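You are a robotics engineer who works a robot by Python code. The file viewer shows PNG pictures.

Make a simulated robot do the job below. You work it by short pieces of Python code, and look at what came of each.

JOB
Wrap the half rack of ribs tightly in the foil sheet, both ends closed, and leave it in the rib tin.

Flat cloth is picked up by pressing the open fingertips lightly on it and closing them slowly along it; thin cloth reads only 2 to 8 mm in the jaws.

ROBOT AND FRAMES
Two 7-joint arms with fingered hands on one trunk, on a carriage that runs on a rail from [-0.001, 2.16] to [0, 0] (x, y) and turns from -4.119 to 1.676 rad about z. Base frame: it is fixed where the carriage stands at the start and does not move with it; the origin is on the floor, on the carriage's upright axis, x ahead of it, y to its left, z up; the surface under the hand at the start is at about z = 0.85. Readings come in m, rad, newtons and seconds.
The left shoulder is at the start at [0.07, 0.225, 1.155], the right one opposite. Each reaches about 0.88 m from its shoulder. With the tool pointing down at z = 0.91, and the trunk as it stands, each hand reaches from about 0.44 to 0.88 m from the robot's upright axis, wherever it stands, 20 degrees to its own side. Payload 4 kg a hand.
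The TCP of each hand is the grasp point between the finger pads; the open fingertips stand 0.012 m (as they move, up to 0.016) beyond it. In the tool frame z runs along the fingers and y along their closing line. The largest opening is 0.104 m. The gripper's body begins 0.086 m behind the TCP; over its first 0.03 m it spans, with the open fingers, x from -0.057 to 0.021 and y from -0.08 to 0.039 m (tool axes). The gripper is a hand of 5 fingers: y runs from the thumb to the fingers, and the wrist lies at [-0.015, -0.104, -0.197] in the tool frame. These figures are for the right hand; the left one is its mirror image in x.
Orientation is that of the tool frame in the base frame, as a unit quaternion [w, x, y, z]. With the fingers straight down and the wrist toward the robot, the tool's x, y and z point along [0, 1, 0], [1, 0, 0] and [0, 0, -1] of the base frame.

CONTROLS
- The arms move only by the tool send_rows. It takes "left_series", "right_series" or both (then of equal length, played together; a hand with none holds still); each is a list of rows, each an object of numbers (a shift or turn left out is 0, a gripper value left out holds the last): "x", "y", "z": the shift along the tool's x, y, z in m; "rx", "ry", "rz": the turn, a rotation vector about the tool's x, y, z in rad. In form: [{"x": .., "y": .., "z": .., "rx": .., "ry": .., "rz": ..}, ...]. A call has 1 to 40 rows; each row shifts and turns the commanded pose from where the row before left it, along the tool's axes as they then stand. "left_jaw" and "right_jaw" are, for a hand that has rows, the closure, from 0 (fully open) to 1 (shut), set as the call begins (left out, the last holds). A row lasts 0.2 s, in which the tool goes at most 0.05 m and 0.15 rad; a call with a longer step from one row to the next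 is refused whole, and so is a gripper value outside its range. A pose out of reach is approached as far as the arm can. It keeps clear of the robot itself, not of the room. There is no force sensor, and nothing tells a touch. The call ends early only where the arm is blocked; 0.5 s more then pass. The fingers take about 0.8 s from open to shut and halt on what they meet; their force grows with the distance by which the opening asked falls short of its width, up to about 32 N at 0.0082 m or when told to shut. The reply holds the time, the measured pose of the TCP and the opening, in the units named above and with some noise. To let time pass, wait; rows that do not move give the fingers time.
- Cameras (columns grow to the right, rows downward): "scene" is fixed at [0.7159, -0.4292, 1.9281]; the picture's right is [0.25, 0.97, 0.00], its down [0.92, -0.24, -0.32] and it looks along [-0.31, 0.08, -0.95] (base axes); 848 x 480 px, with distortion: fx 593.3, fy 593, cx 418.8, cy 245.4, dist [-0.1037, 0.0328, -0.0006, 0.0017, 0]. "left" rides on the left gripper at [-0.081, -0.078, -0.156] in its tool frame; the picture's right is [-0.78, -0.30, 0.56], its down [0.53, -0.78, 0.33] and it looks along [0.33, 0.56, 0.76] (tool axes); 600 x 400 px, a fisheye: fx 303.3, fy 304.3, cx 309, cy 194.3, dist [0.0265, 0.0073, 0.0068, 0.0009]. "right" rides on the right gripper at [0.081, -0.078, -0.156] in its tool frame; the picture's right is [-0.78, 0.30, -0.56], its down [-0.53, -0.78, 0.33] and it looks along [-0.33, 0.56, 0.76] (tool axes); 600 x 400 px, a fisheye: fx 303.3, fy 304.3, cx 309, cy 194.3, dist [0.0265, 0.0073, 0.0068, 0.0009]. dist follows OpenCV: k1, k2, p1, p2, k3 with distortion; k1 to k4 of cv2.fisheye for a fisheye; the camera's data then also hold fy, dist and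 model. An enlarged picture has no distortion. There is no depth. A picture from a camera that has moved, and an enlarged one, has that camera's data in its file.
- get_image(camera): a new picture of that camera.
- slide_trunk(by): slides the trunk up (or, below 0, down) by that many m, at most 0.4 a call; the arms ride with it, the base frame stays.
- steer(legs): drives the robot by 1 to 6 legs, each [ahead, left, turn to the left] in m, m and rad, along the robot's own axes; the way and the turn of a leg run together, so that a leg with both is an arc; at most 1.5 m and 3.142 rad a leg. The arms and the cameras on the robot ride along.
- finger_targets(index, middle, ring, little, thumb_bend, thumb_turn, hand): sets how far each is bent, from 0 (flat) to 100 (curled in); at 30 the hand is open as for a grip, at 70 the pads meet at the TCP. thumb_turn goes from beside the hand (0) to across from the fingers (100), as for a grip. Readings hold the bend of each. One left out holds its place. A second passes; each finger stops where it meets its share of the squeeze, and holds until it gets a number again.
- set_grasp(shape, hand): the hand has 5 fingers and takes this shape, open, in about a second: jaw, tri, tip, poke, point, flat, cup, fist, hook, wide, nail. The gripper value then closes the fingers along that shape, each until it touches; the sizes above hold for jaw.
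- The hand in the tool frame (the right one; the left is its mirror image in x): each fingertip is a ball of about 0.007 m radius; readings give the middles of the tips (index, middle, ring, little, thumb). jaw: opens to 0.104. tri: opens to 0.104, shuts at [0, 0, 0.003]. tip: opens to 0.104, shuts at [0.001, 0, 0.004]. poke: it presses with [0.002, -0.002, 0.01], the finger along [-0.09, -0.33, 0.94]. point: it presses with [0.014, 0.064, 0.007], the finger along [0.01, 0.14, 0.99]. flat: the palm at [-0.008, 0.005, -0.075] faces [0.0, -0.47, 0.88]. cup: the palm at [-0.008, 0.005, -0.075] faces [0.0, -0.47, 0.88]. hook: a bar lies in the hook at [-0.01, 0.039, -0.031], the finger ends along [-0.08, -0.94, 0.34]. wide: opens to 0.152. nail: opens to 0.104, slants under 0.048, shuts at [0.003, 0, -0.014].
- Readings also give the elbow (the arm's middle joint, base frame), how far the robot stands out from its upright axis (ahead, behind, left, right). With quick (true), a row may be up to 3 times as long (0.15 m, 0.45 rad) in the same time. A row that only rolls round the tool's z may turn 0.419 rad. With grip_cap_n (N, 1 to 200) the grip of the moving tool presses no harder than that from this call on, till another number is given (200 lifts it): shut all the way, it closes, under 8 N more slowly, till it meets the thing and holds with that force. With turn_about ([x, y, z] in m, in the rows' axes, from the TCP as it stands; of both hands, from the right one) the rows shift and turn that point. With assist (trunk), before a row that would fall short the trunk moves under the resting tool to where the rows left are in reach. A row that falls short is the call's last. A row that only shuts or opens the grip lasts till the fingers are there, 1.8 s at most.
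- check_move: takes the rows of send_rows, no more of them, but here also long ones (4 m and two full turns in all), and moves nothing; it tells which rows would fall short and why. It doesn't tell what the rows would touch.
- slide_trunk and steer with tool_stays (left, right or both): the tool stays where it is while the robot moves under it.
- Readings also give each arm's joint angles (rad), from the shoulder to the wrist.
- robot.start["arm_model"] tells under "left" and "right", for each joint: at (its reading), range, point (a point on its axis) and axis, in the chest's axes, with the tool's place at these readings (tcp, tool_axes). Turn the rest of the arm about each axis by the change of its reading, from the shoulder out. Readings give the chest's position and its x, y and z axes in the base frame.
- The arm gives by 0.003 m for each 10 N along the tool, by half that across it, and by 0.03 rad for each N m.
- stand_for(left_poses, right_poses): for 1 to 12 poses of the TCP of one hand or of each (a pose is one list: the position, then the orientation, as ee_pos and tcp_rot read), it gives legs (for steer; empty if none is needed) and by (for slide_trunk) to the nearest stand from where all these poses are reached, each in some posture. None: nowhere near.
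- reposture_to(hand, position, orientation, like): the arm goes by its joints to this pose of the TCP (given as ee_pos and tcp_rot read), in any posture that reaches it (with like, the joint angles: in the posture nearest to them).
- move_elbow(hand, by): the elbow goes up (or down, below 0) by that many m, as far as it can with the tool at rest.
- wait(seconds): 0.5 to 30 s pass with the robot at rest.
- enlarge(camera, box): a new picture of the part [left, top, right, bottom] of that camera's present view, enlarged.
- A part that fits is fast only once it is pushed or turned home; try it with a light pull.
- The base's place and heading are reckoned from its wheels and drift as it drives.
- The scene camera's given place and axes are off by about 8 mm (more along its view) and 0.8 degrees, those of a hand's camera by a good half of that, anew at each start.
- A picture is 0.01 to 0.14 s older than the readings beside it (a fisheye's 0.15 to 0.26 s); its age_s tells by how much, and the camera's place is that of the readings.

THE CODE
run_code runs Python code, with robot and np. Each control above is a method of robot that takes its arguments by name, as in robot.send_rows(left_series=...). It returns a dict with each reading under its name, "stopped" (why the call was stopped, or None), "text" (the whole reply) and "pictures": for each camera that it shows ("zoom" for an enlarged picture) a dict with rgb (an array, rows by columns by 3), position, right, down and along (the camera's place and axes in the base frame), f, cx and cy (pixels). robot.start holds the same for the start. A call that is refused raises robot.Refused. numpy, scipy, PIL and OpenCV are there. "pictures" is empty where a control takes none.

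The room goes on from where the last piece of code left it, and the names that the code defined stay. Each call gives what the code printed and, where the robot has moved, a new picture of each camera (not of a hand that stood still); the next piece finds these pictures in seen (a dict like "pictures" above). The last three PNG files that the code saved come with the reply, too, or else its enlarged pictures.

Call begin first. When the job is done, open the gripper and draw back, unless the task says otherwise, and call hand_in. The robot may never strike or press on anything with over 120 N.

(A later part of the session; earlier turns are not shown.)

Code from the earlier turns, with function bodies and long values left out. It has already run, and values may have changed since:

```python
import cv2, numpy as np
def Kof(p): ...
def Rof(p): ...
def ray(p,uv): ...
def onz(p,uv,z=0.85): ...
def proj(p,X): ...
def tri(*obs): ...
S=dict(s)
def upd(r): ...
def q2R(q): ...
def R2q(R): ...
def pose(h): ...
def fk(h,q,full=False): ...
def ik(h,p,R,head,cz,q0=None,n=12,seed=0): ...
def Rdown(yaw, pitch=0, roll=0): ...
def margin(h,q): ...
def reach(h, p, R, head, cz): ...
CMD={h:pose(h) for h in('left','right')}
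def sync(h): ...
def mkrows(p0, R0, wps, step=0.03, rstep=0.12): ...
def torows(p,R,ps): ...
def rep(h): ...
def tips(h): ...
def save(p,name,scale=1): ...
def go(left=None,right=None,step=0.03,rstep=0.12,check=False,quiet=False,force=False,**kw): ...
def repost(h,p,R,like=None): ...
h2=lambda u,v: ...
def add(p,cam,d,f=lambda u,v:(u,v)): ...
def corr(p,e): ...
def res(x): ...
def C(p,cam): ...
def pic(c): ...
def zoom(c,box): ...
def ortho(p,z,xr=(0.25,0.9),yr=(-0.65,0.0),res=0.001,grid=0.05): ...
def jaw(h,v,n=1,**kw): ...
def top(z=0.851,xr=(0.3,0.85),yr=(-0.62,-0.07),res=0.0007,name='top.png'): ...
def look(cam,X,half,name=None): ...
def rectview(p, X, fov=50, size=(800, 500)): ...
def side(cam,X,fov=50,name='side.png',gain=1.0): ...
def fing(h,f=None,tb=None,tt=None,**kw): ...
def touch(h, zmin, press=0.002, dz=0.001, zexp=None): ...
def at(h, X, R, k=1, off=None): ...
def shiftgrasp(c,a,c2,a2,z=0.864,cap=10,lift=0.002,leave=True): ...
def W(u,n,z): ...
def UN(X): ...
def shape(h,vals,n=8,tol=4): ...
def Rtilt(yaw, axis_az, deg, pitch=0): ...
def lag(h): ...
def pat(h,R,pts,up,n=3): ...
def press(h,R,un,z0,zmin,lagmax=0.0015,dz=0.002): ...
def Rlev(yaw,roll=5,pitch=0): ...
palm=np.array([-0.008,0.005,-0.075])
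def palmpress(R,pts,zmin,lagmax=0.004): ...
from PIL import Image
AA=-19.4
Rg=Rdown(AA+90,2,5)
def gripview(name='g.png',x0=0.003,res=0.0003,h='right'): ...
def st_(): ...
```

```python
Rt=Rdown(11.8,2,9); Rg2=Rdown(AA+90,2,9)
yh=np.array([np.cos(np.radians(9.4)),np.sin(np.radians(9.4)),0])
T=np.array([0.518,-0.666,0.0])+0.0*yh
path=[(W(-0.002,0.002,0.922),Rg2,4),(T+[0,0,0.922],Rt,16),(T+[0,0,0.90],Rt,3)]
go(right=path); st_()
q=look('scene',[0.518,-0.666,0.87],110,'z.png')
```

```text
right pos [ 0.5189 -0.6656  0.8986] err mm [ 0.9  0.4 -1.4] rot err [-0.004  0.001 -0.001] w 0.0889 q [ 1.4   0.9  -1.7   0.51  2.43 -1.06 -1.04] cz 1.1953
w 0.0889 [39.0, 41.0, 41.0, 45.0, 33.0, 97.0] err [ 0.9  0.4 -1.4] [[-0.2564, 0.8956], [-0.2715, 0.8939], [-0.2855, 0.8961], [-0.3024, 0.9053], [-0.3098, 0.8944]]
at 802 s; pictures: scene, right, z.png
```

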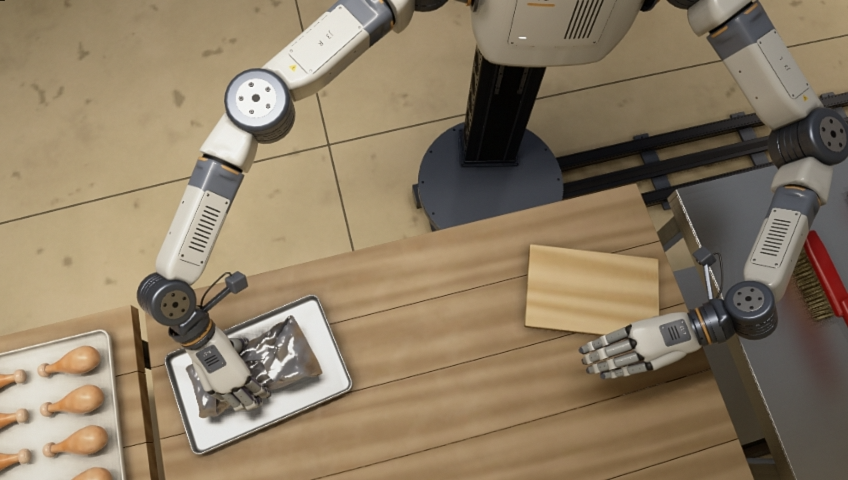

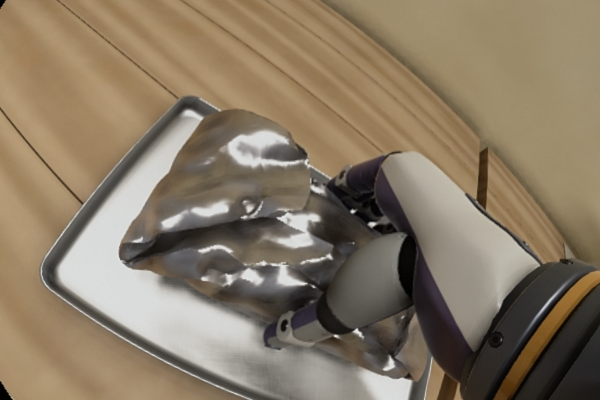

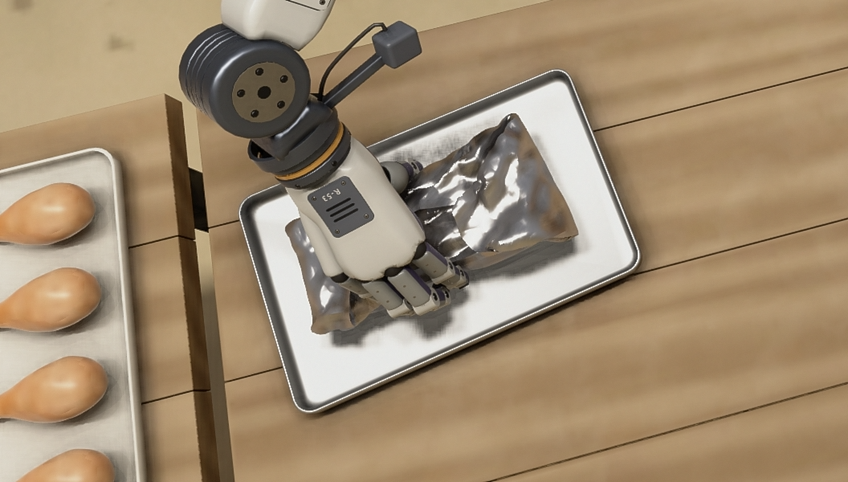

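```python
T=T+0.002*yh
go(right=[(T+[0,0,0.875],Rt,4),(T+[0,0,0.866],Rt,3)]); st_()
jaw('right',0.26,4,grip_cap_n=200); st_()
print(np.round(tips('right'),3))
v=side('right',T+[0,0,0.87],70,'side_r.png',1.4)
```

```text
right pos [ 0.5209 -0.6667  0.8732] err mm [ 0.9 -1.   7.2] rot err [-0.006 -0.013 -0.002] w 0.0888 q [ 1.33  0.84 -1.64  0.4   2.46 -1.06 -1.12] cz 1.1951
w 0.0888 [39.0, 41.0, 42.0, 45.0, 33.0, 97.0] err [ 0.9 -1.   7.2] [[-0.2568, 0.8708], [-0.2719, 0.8691], [-0.2868, 0.8707], [-0.3028, 0.8812], [-0.3101, 0.8683]]
w 0.1104 [29.0, 28.0, 28.0, 25.0, 38.0, 97.0] err [ 0.  -0.8 -0.3] [[-0.2503, 0.8657], [-0.2612, 0.8654], [-0.2774, 0.8656], [-0.2929, 0.8831], [-0.319, 0.8652]]
[[ 0.576 -0.648  0.866]
 [ 0.585 -0.663  0.865]
 [ 0.587 -0.681  0.866]
 [ 0.589 -0.698  0.883]
 [ 0.458 -0.679  0.865]]
at 808 s; pictures: scene, right, side_r.png
```

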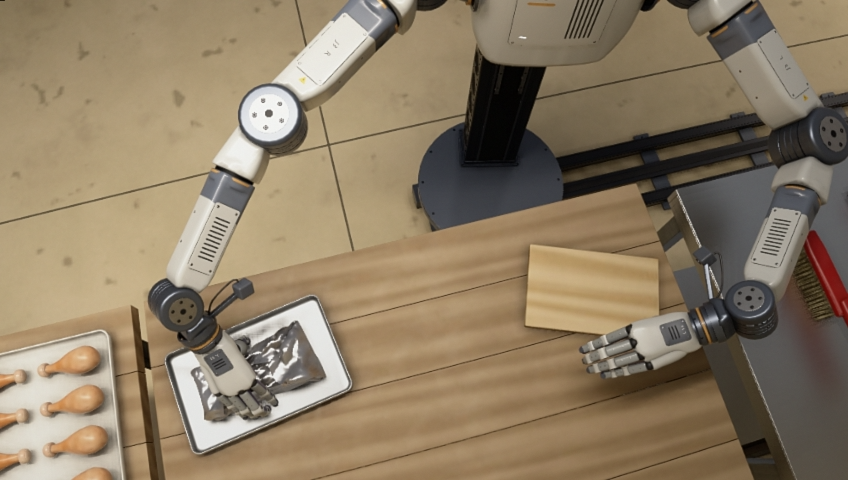

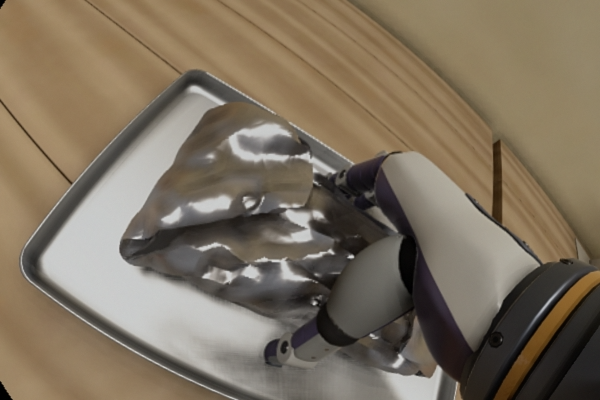

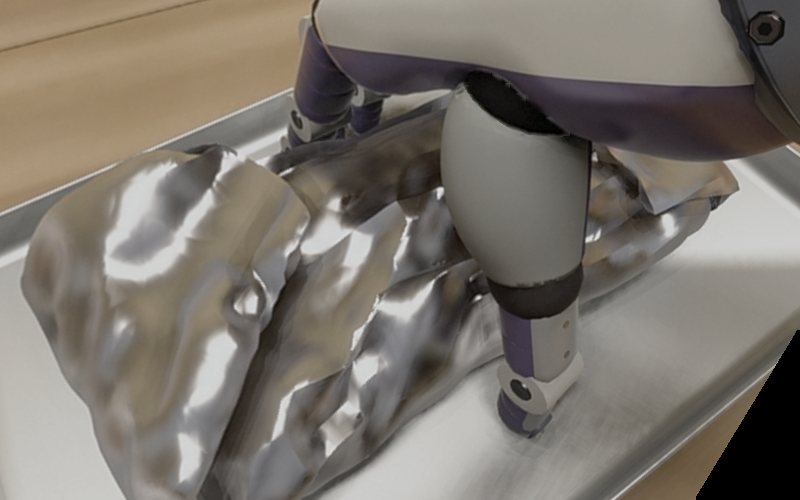

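```python
go(right=[(T+0.004*yh+[0,0,0.872],Rt,2)],quiet=True)
jaw('right',0.2,2)
go(right=[(T+0.004*yh+[0,0,0.93],Rt,6),(T+[-0.02,0.0,1.0],Rdown(11.8,0,0))])
v=side('right',T+[0,0,0.87],65,'side_r.png',1.4)
go(right=[(np.array([0.36,-0.60,1.04]),Rdown(11.8,0,0))])
p=top(z=0.875,xr=(0.36,0.68),yr=(-0.86,-0.46),res=0.0005)
```

```text
right pos [ 0.4998 -0.6657  0.9995] err mm [-0.2 -0.  -0.5] rot err [-0.003  0.003 -0.003] w 0.1216 q [ 1.67  1.12 -1.73  0.96  2.05 -1.01 -0.71] cz 1.196
right pos [ 0.3634 -0.6012  1.0387] err mm [ 3.4 -1.2 -1.3] rot err [-0.002  0.004 -0.003] w 0.1216 q [ 1.76  1.6  -1.63  1.67  1.81 -1.1  -0.39] cz 1.1956
at 817 s; pictures: scene, right, side_r.png, top.png
```

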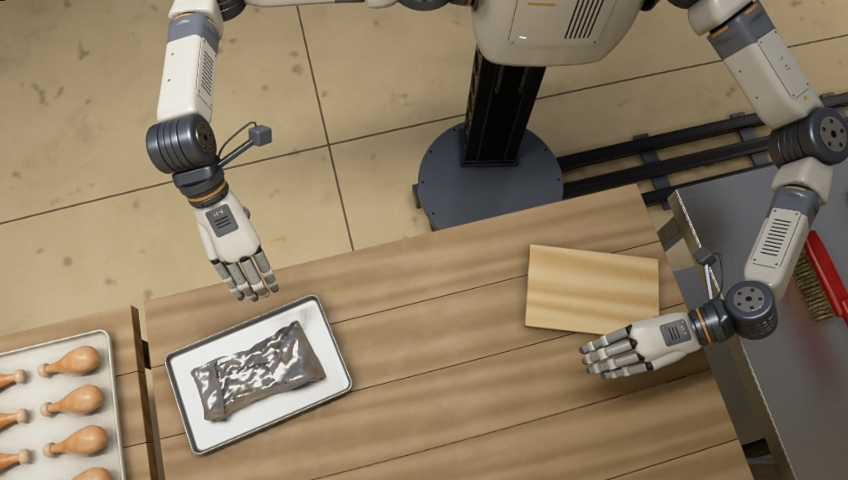

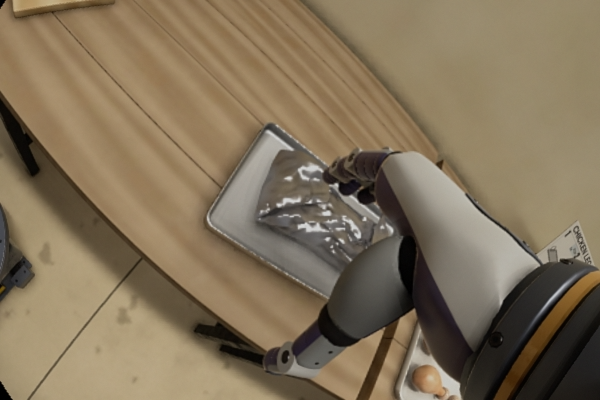

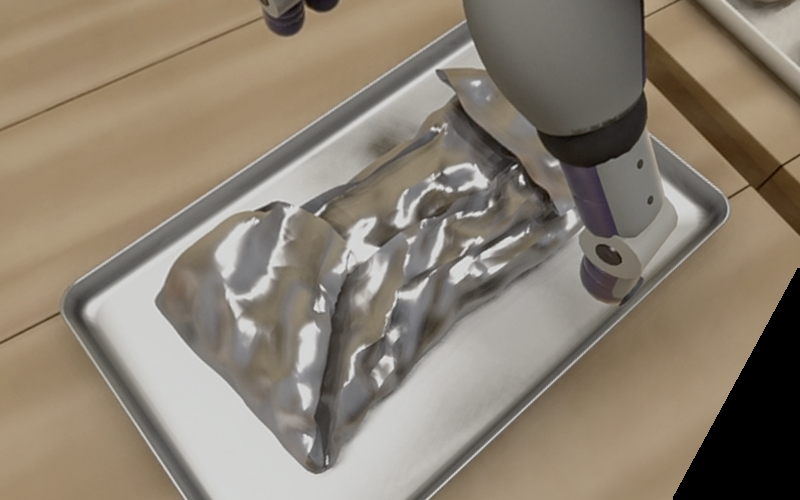

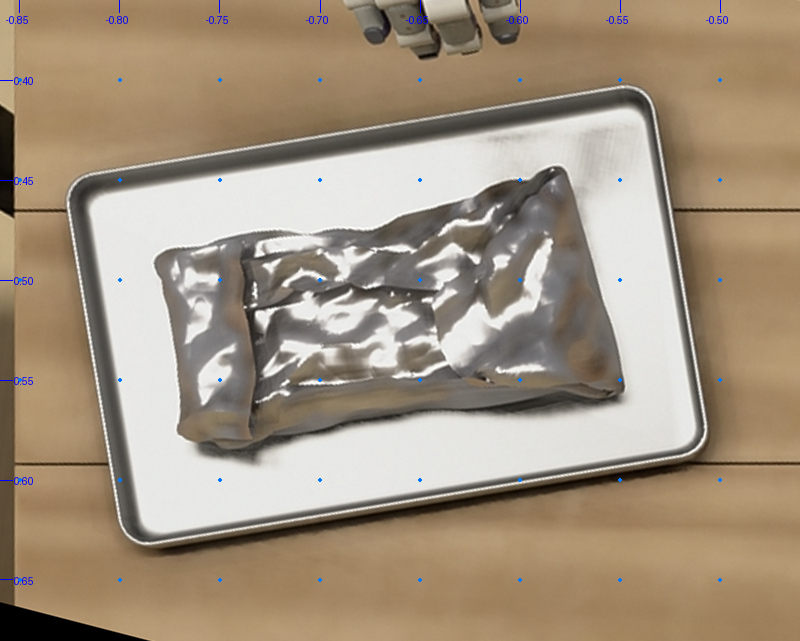

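```python
AC=np.array([0.516,-0.669]);AA=-81.5
sync('left')
pl_=[(np.array([0.58,-0.30,0.95]),Rdown(-90,30))]
pr_=[(np.array([0.33,-0.74,1.0]),Rdown(5,30)),(np.array([0.34,-0.76,0.93]),Rdown(5,35))]
c=go(left=pl_,check=True); c=go(right=pr_,check=True)
```

```text
every row is in reach
left fingertips at the last pose, as now bent (base frame): [[0.573, -0.352, 0.977], [0.59, -0.354, 0.976], [0.607, -0.353, 0.98], [0.621, -0.339, 0.992], [0.579, -0.25, 0.918]]
right hand would fall short: row 7, 8 (row 7: joint 3, 5 at its end (1 is at the shoulder); short by 0.013 m and 0.017 rad; another posture of the arm reaches the last pose; with assist the robot looks for a place from which the rows are in reach)
right fingertips at the last pose, as now bent (base frame): [[0.393, -0.749, 0.97], [0.396, -0.766, 0.97], [0.395, -0.783, 0.973], [0.383, -0.799, 0.988], [0.282, -0.765, 0.895]]
at 819 s; pictures: scene
```

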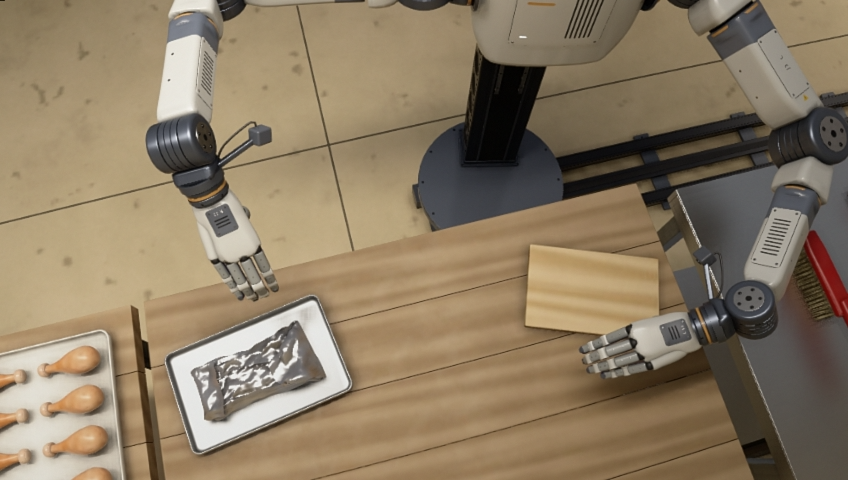

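```python
pr_=[(np.array([0.34,-0.76,1.0]),Rdown(-5,20)),(np.array([0.35,-0.78,0.94]),Rdown(-5,25))]
go(left=pl_,right=pr_)
v=side('left',W(0,0,0.875),32,'side.png',1.2)
v=side('right',W(0,0,0.875),50,'side_r.png',1.4)
```

```text
right hand would fall short: row 9 (row 9: joint 5 at its end (1 is at the shoulder); short by 0.007 m and 0.017 rad; another posture of the arm reaches the last pose; with assist the robot looks for a place from which the rows are in reach)
left fingertips at the last pose, as now bent (base frame): [[0.573, -0.352, 0.977], [0.59, -0.354, 0.976], [0.607, -0.353, 0.98], [0.621, -0.339, 0.992], [0.579, -0.25, 0.918]]
right fingertips at the last pose, as now bent (base frame): [[0.41, -0.779, 0.97], [0.41, -0.796, 0.97], [0.407, -0.813, 0.974], [0.394, -0.827, 0.991], [0.287, -0.775, 0.916]]
Traceback (most recent call last):
  File "code118", line 2, in <module>
    go(left=pl_,right=pr_)
    ~~^^^^^^^^^^^^^^^^^^^^
  File "code6", line 14, in go
    print(c['text']); raise RuntimeError('would fall short')
                      ^^^^^^^^^^^^^^^^^^^^^^^^^^^^^^^^^^^^^^
RuntimeError: would fall short
at 821 s; pictures: scene
```

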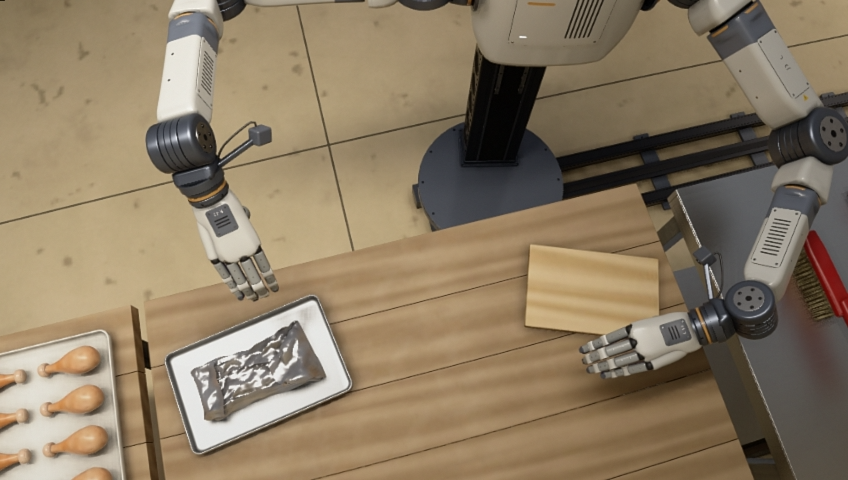

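```python
pr_=[(np.array([0.34,-0.76,1.0]),Rdown(-5,18)),(np.array([0.35,-0.78,0.955]),Rdown(-5,20))]
go(left=pl_,right=pr_)
v=side('left',W(0,0,0.875),32,'side.png',1.2)
v=side('right',W(0,0,0.875),50,'side_r.png',1.4)
```

```text
left pos [ 0.5784 -0.3019  0.9506] err mm [-1.6 -1.9  0.6] rot err [ 0.006  0.003 -0.005] w 0.0967 q [ 1.22  0.16 -1.34  1.09  2.01 -0.59 -0.92] cz 1.1954
right pos [ 0.3485 -0.7837  0.9543] err mm [-1.5 -3.7 -0.7] rot err [-0.     0.003  0.001] w 0.1216 q [ 1.61  1.57 -1.92  1.12  2.68 -0.62 -1.23] cz 1.1954
at 828 s; pictures: scene, right, left, side.png, side_r.png
```

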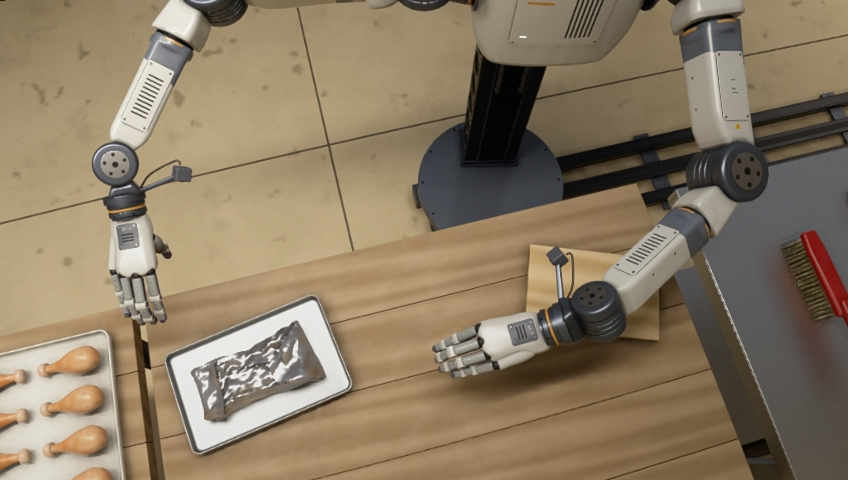

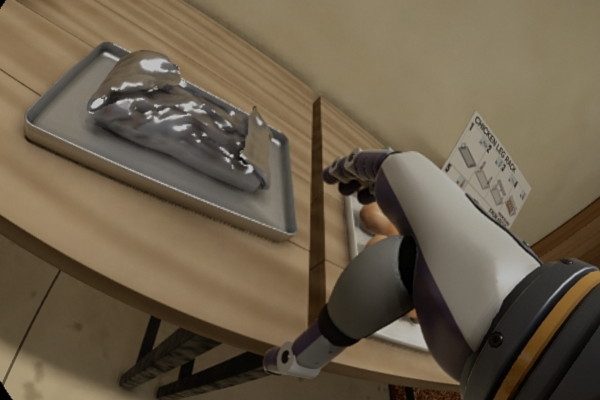

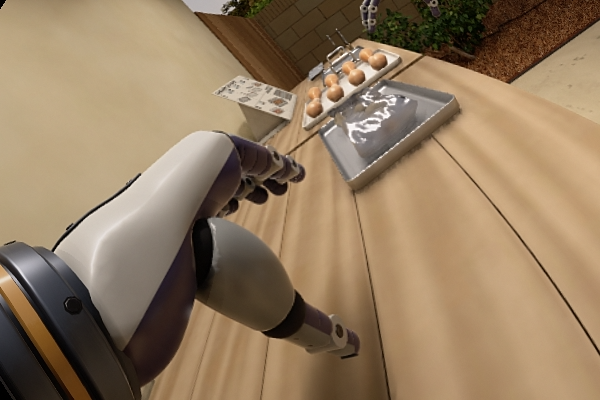

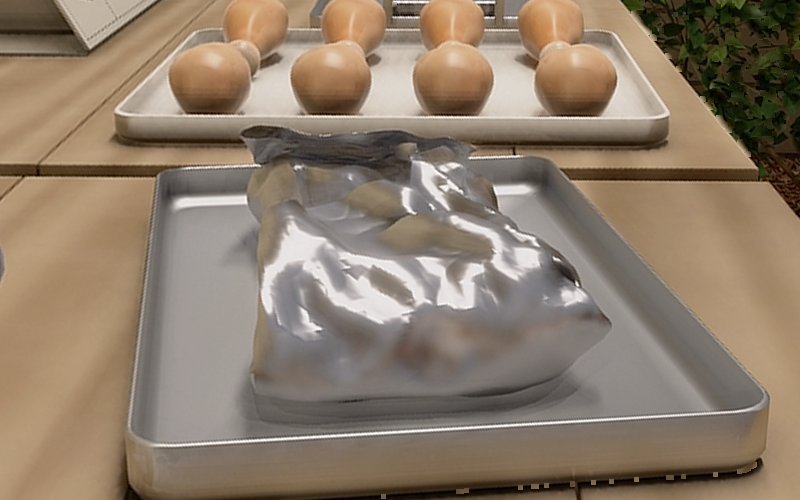

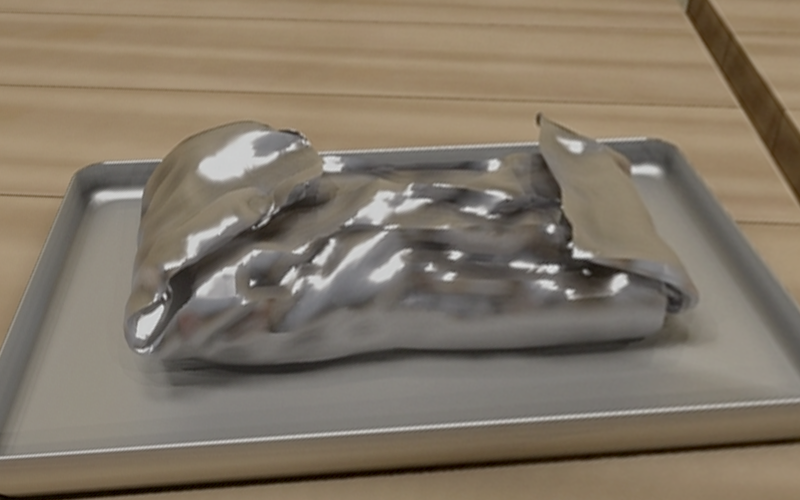

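```python
go(right=[(np.array([0.42,-0.72,1.02]),Rdown(5,15))],quiet=True)
upd(robot.set_grasp(shape='flat',hand='right'))
print(S['right_bend'],S['right_fingertips'],palm)
Rf=Rdown(AA+90,28)
pts=[(0.075,-0.025,0.96),(0.075,-0.025,0.886),(0.075,-0.025,0.93),(-0.07,-0.025,0.93),(-0.07,-0.025,0.886)]
c=go(right=[at('right',W(*p),Rf,off=palm) for p in pts],check=True)
```

```text
[4.0, 1.0, 3.0, 6.0, 33.0, 5.0] [[0.0111, 0.0931, -0.0216], [-0.0124, 0.1046, -0.0184], [-0.0321, 0.0937, -0.0203], [-0.0536, 0.0719, -0.0313], [0.0478, 0.0531, -0.0466]] [-0.008  0.005 -0.075]
right hand would fall short: row 7, 8, 9 (row 7: the arm is stretched; short by 0.023 m and 0.0 rad; another posture of the arm reaches the last pose; with assist the robot looks for a place from which the rows are in reach)
right fingertips at the last pose, as now bent (base frame): [[0.58, -0.569, 0.88], [0.595, -0.589, 0.883], [0.587, -0.611, 0.881], [0.565, -0.636, 0.877], [0.529, -0.541, 0.882]]
at 832 s; pictures: scene, right
```

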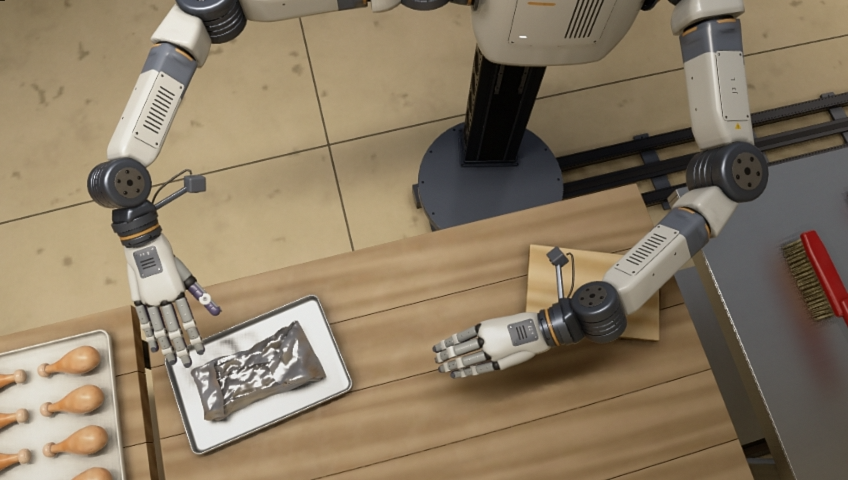

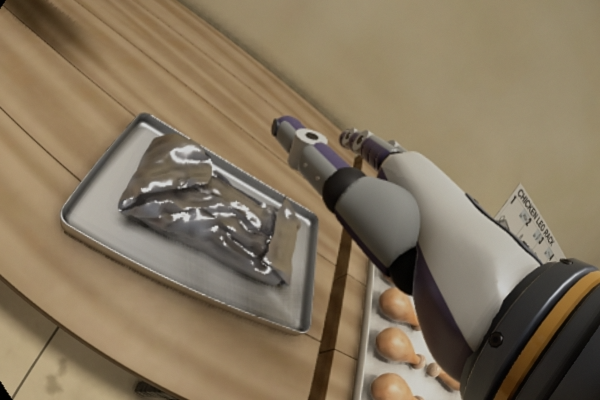

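```python
r=upd(robot.slide_trunk(by=-0.07,tool_stays='both')); print(r['stopped']); sync('left'); sync('right'); rep('left'); rep('right')
Rf=Rdown(AA+90-5,30)
pts=[(0.075,-0.035,0.96),(0.075,-0.035,0.886)]
c=go(right=[at('right',W(*p),Rf,off=palm) for p in pts],check=True)
pts+=[(0.075,-0.035,0.93),(-0.06,-0.035,0.93),(-0.06,-0.035,0.886)]
c=go(right=[at('right',W(*p),Rf,off=palm) for p in pts],check=True)
```

```text
None
left pos [ 0.5784 -0.301   0.9506] err mm [0. 0. 0.] rot err [0. 0. 0.] w 0.0967 q [ 1.36  0.19 -1.39  1.16  2.03 -0.6  -0.78] cz 1.1267
right pos [ 0.4185 -0.7197  1.0183] err mm [0. 0. 0.] rot err [0. 0. 0.] w 0.096 q [ 1.99  1.44 -1.89  1.16  2.15 -0.96 -0.76] cz 1.1267
every row is in reach
right fingertips at the last pose, as now bent (base frame): [[0.595, -0.723, 0.887], [0.608, -0.745, 0.888], [0.6, -0.766, 0.888], [0.575, -0.79, 0.884], [0.548, -0.697, 0.888]]
every row is in reach
right fingertips at the last pose, as now bent (base frame): [[0.575, -0.589, 0.887], [0.587, -0.611, 0.888], [0.579, -0.633, 0.888], [0.555, -0.657, 0.884], [0.528, -0.563, 0.888]]
at 836 s; pictures: scene
```

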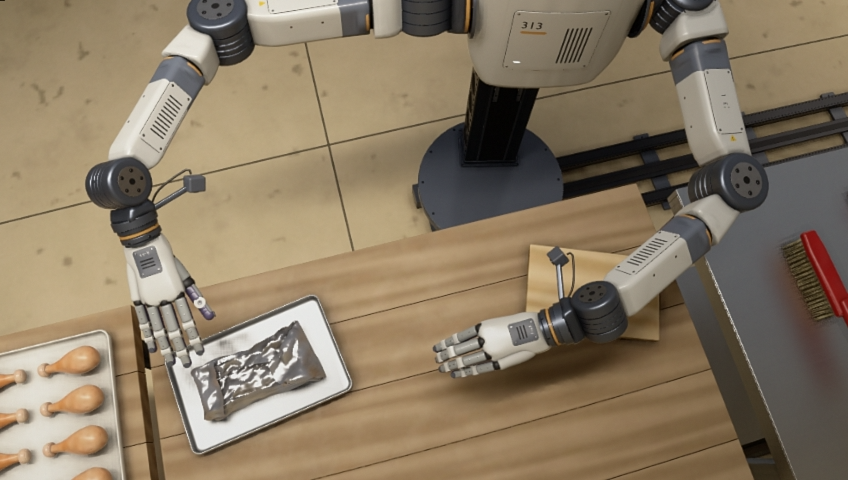

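```python
z=palmpress(Rf,[(0.075,-0.035,0.97),(0.075,-0.035,0.94),(0.07,-0.035,0.915),(0.068,-0.035,0.904)],0.886)
v=side('left',W(0.03,0,0.885),32,'side.png',1.2)
q=look('scene',[0.518,-0.666,0.87],110,'z.png')
```

```text
palm cmd 0.892 meas 0.897 tips z [0.9   0.9   0.899 0.895 0.901] [0.0, 0.0, 0.0, 3.0, 32.0, 0.0]
at 845 s; pictures: scene, right, side.png, z.png
```

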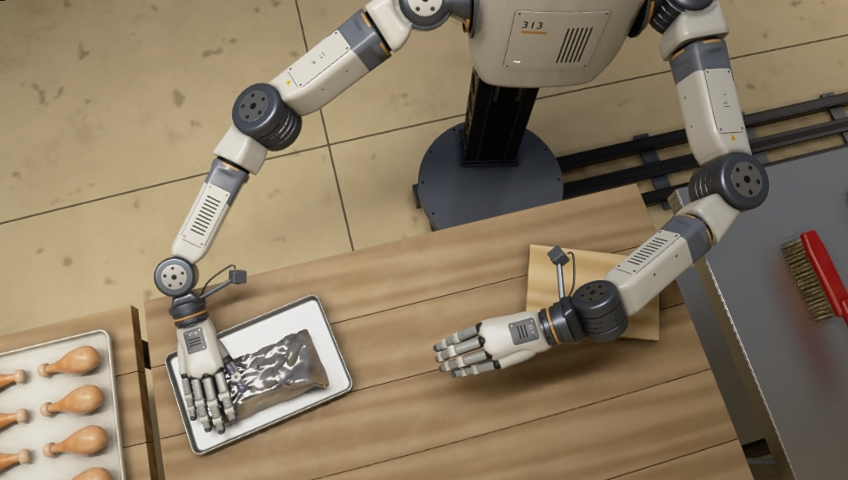

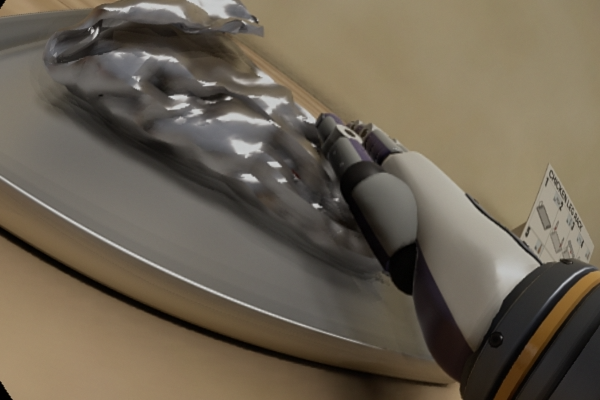

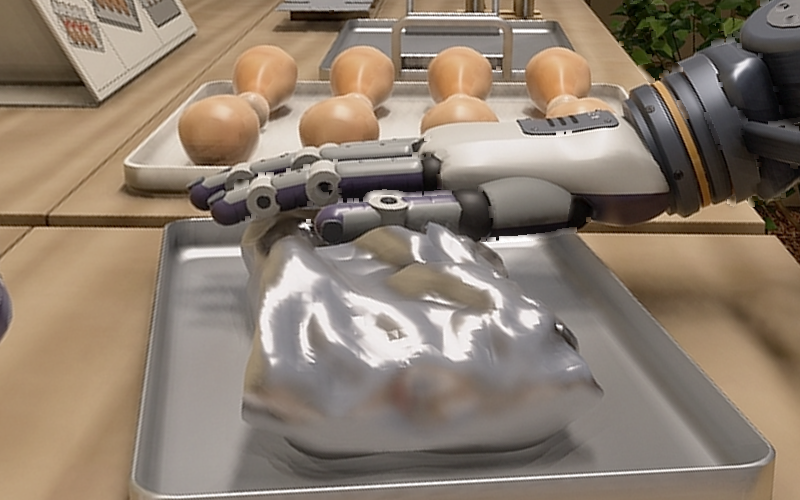

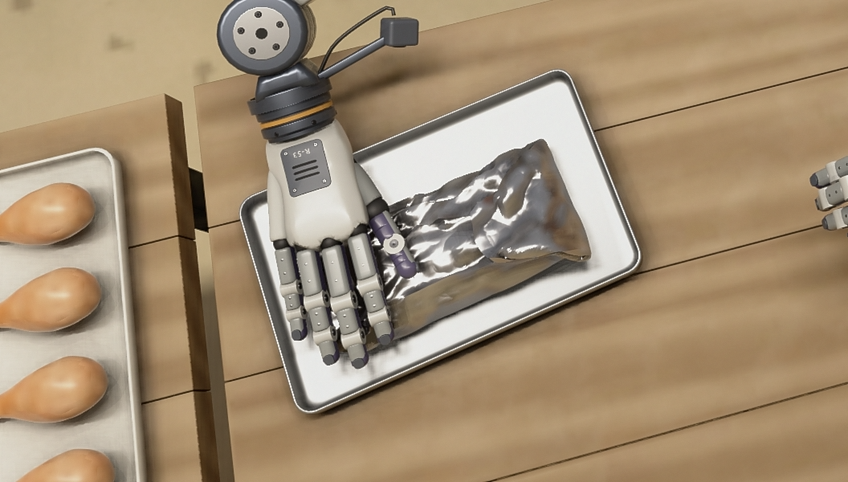

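```python
go(right=[at('right',W(0.068,-0.035,0.93),Rf,off=palm)+(3,),at('right',W(0.06,-0.20,0.97),Rf,off=palm)],quiet=True)
v=side('left',W(0.0,0,0.885),32,'side.png',1.2)
v=side('right',W(0,0.01,0.875),50,'side_r.png',1.4)
p=top(z=0.875,xr=(0.36,0.68),yr=(-0.86,-0.46),res=0.0005)
```

```text
at 853 s; pictures: scene, right, side.png, side_r.png, top.png
```

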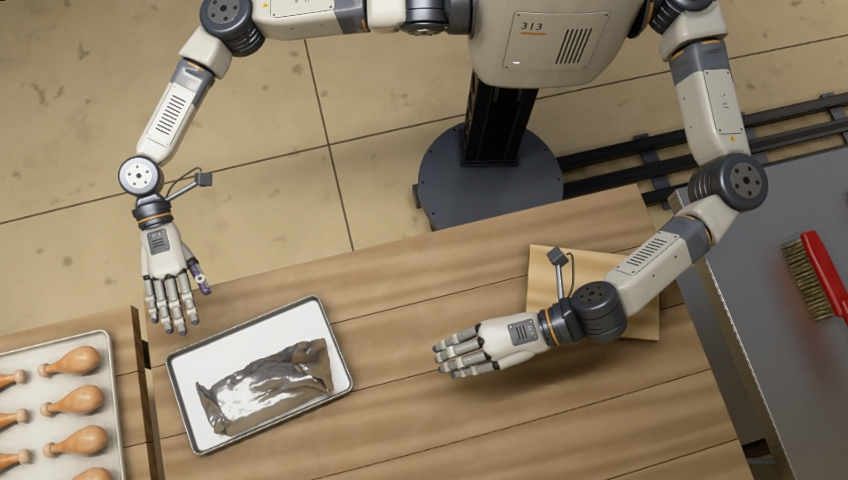

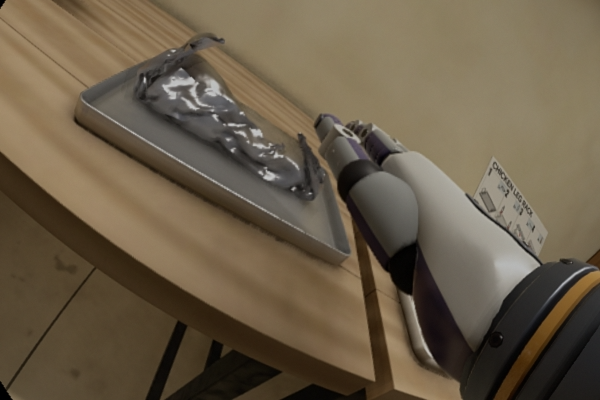

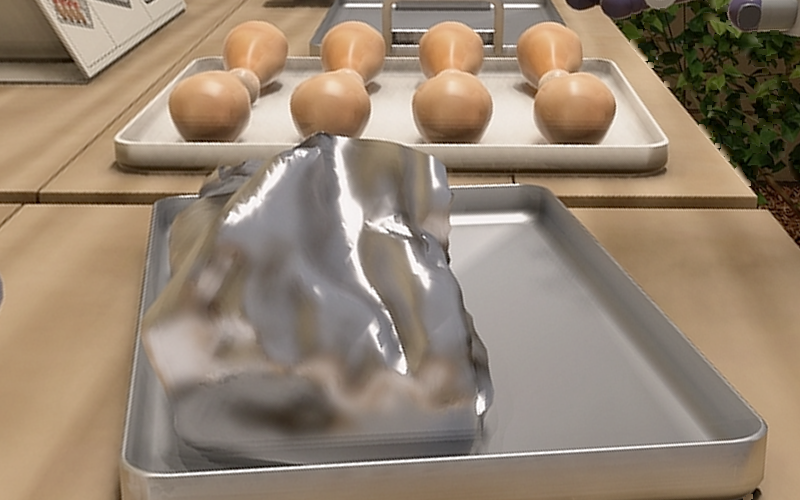

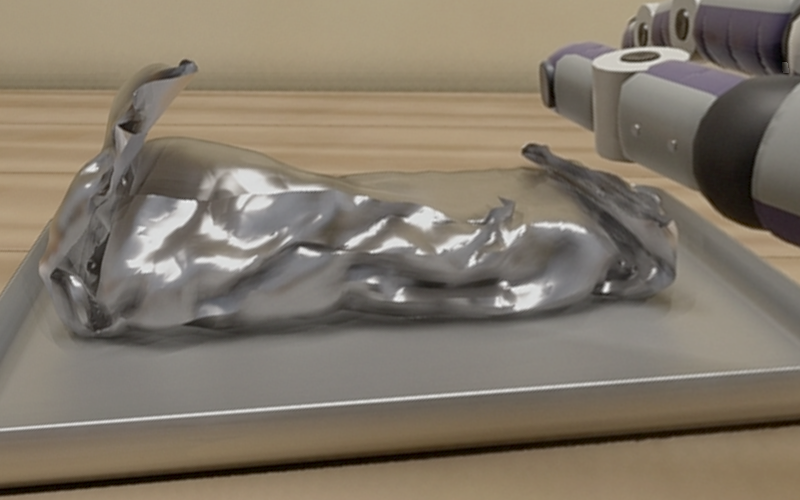

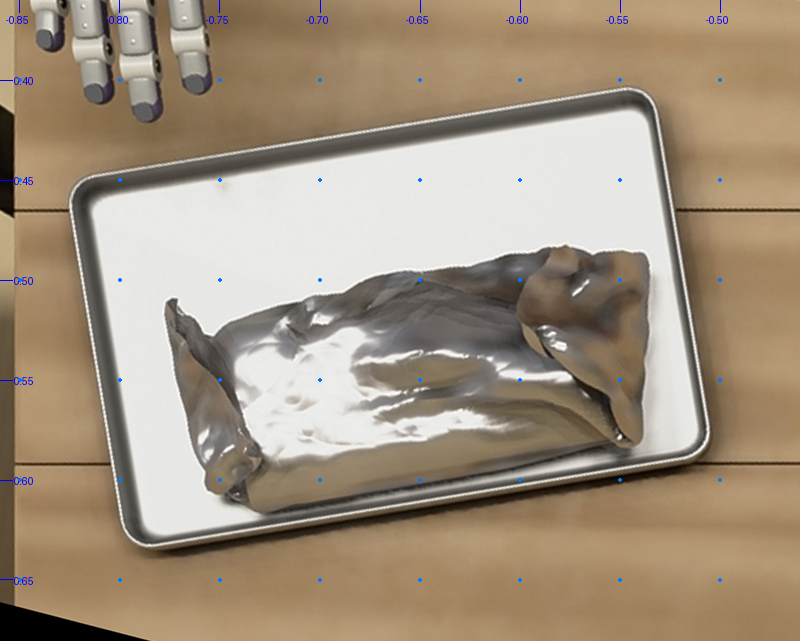

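```python
AC=np.array([0.548,-0.655]);AA=-80.0
go(right=[at('right',W(0.10,-0.17,1.03),Rf,off=palm)],quiet=True)
v=side('right',W(0,0.0,0.88),48,'side_r.png',1.5)
q=look('scene',W(0,0,0.88),60,'z.png')
go(left=[(np.array([0.66,-0.38,1.0]),Rdown(-100,25))],quiet=True)
v=side('left',W(0.0,0,0.885),36,'side.png',1.2)
```

```text
left hand would fall short: row 4, 5 (row 4: the arm is stretched; short by 0.023 m and 0.035 rad; no clear posture reaches the last pose from here; with assist the robot looks for a place from which the rows are in reach)
left fingertips at the last pose, as now bent (base frame): [[0.645, -0.432, 1.023], [0.661, -0.436, 1.023], [0.678, -0.438, 1.027], [0.694, -0.428, 1.04], [0.669, -0.328, 0.973]]
Traceback (most recent call last):
  File "code124", line 5, in <module>
    go(left=[(np.array([0.66,-0.38,1.0]),Rdown(-100,25))],quiet=True)
    ~~^^^^^^^^^^^^^^^^^^^^^^^^^^^^^^^^^^^^^^^^^^^^^^^^^^^^^^^^^^^^^^^
  File "code6", line 14, in go
    print(c['text']); raise RuntimeError('would fall short')
                      ^^^^^^^^^^^^^^^^^^^^^^^^^^^^^^^^^^^^^^
RuntimeError: would fall short
at 858 s; pictures: scene, right, side_r.png, z.png
```

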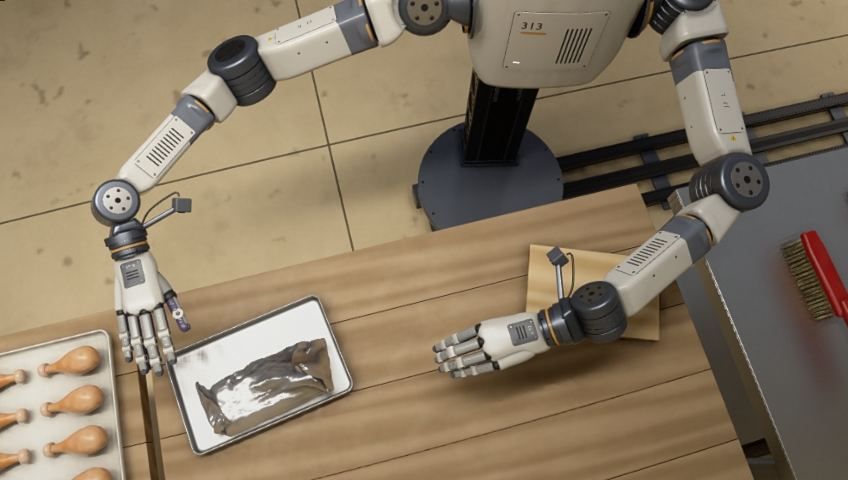

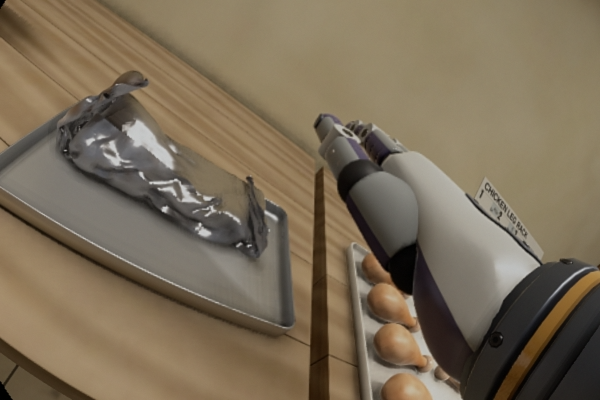

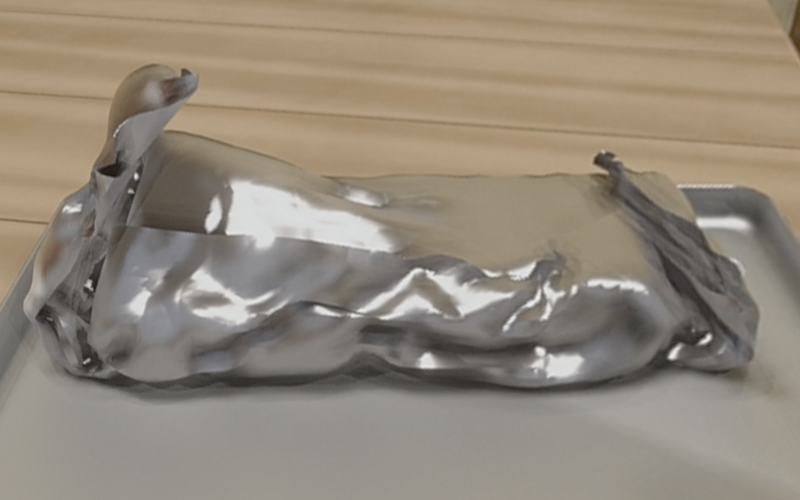

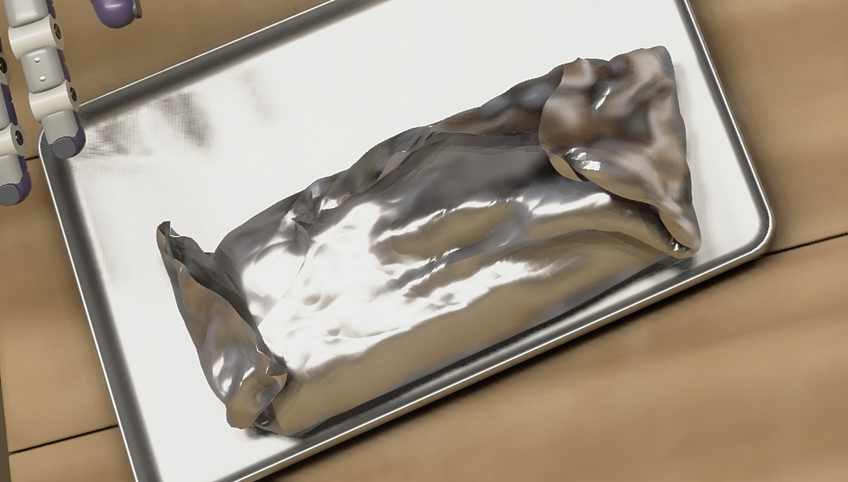

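```python
for nm,a,b in [('near tip',(190,72),(580,60)),('near top',(150,66),(548,140)),('far tip',(603,157),(285,375)),('far -n',(752,320),(163,225)),('near -n low',(35,315),(665,50)),('dog',(555,255),(310,215))]:
    try:
        X=tri([(v,a),(q,b)]); print(nm,X)
    except Exception as e: print(e)
```

```text
setting an array element with a sequence. The requested array has an inhomogeneous shape after 3 dimensions. The detected shape was (1, 1, 2) + inhomogeneous part.
setting an array element with a sequence. The requested array has an inhomogeneous shape after 3 dimensions. The detected shape was (1, 1, 2) + inhomogeneous part.
setting an array element with a sequence. The requested array has an inhomogeneous shape after 3 dimensions. The detected shape was (1, 1, 2) + inhomogeneous part.
setting an array element with a sequence. The requested array has an inhomogeneous shape after 3 dimensions. The detected shape was (1, 1, 2) + inhomogeneous part.
setting an array element with a sequence. The requested array has an inhomogeneous shape after 3 dimensions. The detected shape was (1, 1, 2) + inhomogeneous part.
setting an array element with a sequence. The requested array has an inhomogeneous shape after 3 dimensions. The detected shape was (1, 1, 2) + inhomogeneous part.
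at 858 s; pictures: none, as the robot has not moved
```

```python
for nm,a,b in [('near tip',(190,72),(580,60)),('near top',(150,66),(548,140)),('far tip',(603,157),(285,375)),('far -n',(752,320),(163,225)),('near -n low',(35,315),(665,50)),('dog',(555,255),(310,215))]:
    X,e=tri((v,a),(q,b)); print(nm,np.round(UN(X),3),e)
def onplane(p,uv,n):
    o,d=ray(p,uv); nn=W(0,1,0)-W(0,0,0); return o+d*((W(0,n,0)-o)@nn)/(d@nn)
for nm,uv,ns in [('bulge',(175,133),(0,0.02,0.04)),('mid top',(450,177),(0.02,0.04)),('seam',(250,236),(-0.02,-0.03,-0.04)),('bottom',(250,383),(-0.04,-0.05)),('bottom2',(540,388),(-0.04,-0.05))]:
    print(nm,[np.round(UN(onplane(v,uv,n)),3).tolist() for n in ns])
for uv in [(163,225),(235,425),(290,435),(285,375),(215,255),(400,135),(580,60),(665,48),(698,255),(500,345),(545,130),(575,180)]:
    print(uv,[np.round(UN(onz(q,uv,z)),3)[:2].tolist() for z in (0.87,0.90)])
```

```text
near tip [-0.08  -0.026  0.958] [0.0177, 0.0177]
near top [-0.075 -0.005  0.955] [0.0032, 0.0032]
far tip [0.077 0.032 0.9  ] [0.0022, 0.0022]
far -n [ 0.108 -0.055  0.889] [0.0011, 0.0011]
near -n low [-0.124 -0.036  0.879] [0.0025, 0.0025]
dog [ 0.047 -0.03   0.897] [0.0034, 0.0034]
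bulge [[-0.075, 0.0, 0.928], [-0.08, 0.02, 0.918], [-0.086, 0.04, 0.908]]
mid top [[0.019, 0.02, 0.899], [0.021, 0.04, 0.888]]
seam [[-0.051, -0.02, 0.9], [-0.049, -0.03, 0.906], [-0.047, -0.04, 0.913]]
bottom [[-0.053, -0.04, 0.852], [-0.051, -0.05, 0.861]]
bottom2 [[0.048, -0.04, 0.848], [0.046, -0.05, 0.857]]
(163, 225) [[0.112, -0.059], [0.103, -0.051]]
(235, 425) [[0.109, 0.038], [0.101, 0.043]]
(290, 435) [[0.088, 0.052], [0.08, 0.057]]
(285, 375) [[0.082, 0.027], [0.074, 0.032]]
(215, 255) [[0.095, -0.036], [0.086, -0.029]]
(400, 135) [[0.0, -0.053], [-0.005, -0.045]]
(580, 60) [[-0.088, -0.051], [-0.091, -0.044]]
(665, 48) [[-0.126, -0.04], [-0.128, -0.033]]
(698, 255) [[-0.105, 0.055], [-0.108, 0.059]]
(500, 345) [[-0.01, 0.055], [-0.015, 0.059]]
(545, 130) [[-0.062, -0.027], [-0.066, -0.021]]
(575, 180) [[-0.066, 0.0], [-0.07, 0.006]]
at 858 s; pictures: none, as the robot has not moved
```

```python
Rs=Rdown(-40,27)
sw=[(-0.085,-0.004,1.02),(-0.072,-0.004,0.975),(-0.060,-0.002,0.965),(-0.040,0.001,0.953),(-0.026,0.004,0.938),(-0.017,0.007,0.92),(-0.013,0.008,0.90)]
wp=[at('right',W(-0.02,-0.06,1.05),Rdown(-15,27))]+[at('right',W(*p),Rs) for p in sw]
c=go(right=wp,check=True)
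P_,R_=wp[-1]; print('palm',np.round(UN(P_+R_@palm),3),'wrist',np.round(P_+R_@np.array([-0.015,-0.104,-0.197]),3),'cam',np.round(P_+R_@np.array([0.081,-0.078,-0.156]),3))
```

```text
every row is in reach
right fingertips at the last pose, as now bent (base frame): [[0.559, -0.617, 0.899], [0.553, -0.641, 0.899], [0.532, -0.652, 0.899], [0.497, -0.653, 0.896], [0.542, -0.566, 0.901]]
palm [-0.103 -0.064  0.903] wrist [ 0.346 -0.472  0.962] cam [ 0.44  -0.425  0.937]
at 860 s; pictures: scene
```

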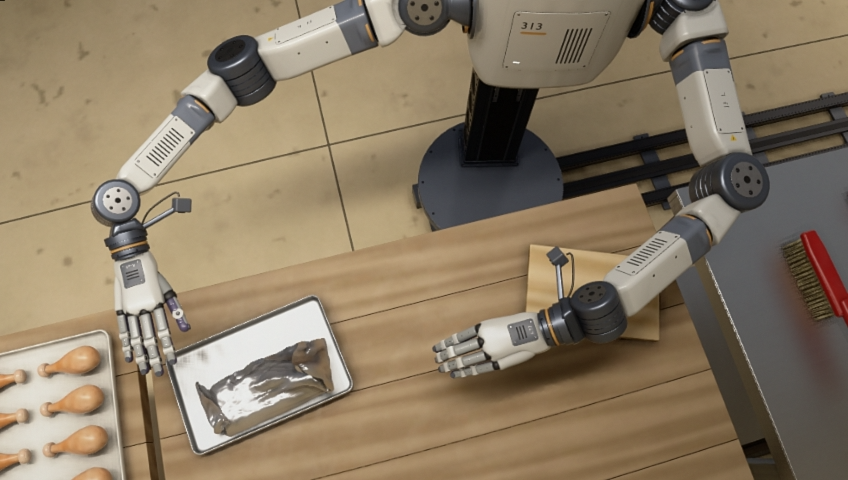

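```python
go(right=wp[:2],quiet=True)
go(right=[w+(2,) for w in wp[2:6]])
v=side('left',W(-0.04,0,0.9),32,'side.png',1.2)
v=side('right',W(-0.06,0,0.9),70,'side_r.png',1.5)
q=look('scene',W(0,0,0.88),70,'z.png')
```

```text
right pos [ 0.4865 -0.5663  0.8705] err mm [-2.6 -0.9 -1.2] rot err [0.001 0.005 0.002] w 0.096 q [ 0.22  0.79 -0.12  1.92  0.07 -1.15  0.84] cz 1.125
at 870 s; pictures: scene, right, side.png, side_r.png, z.png
```

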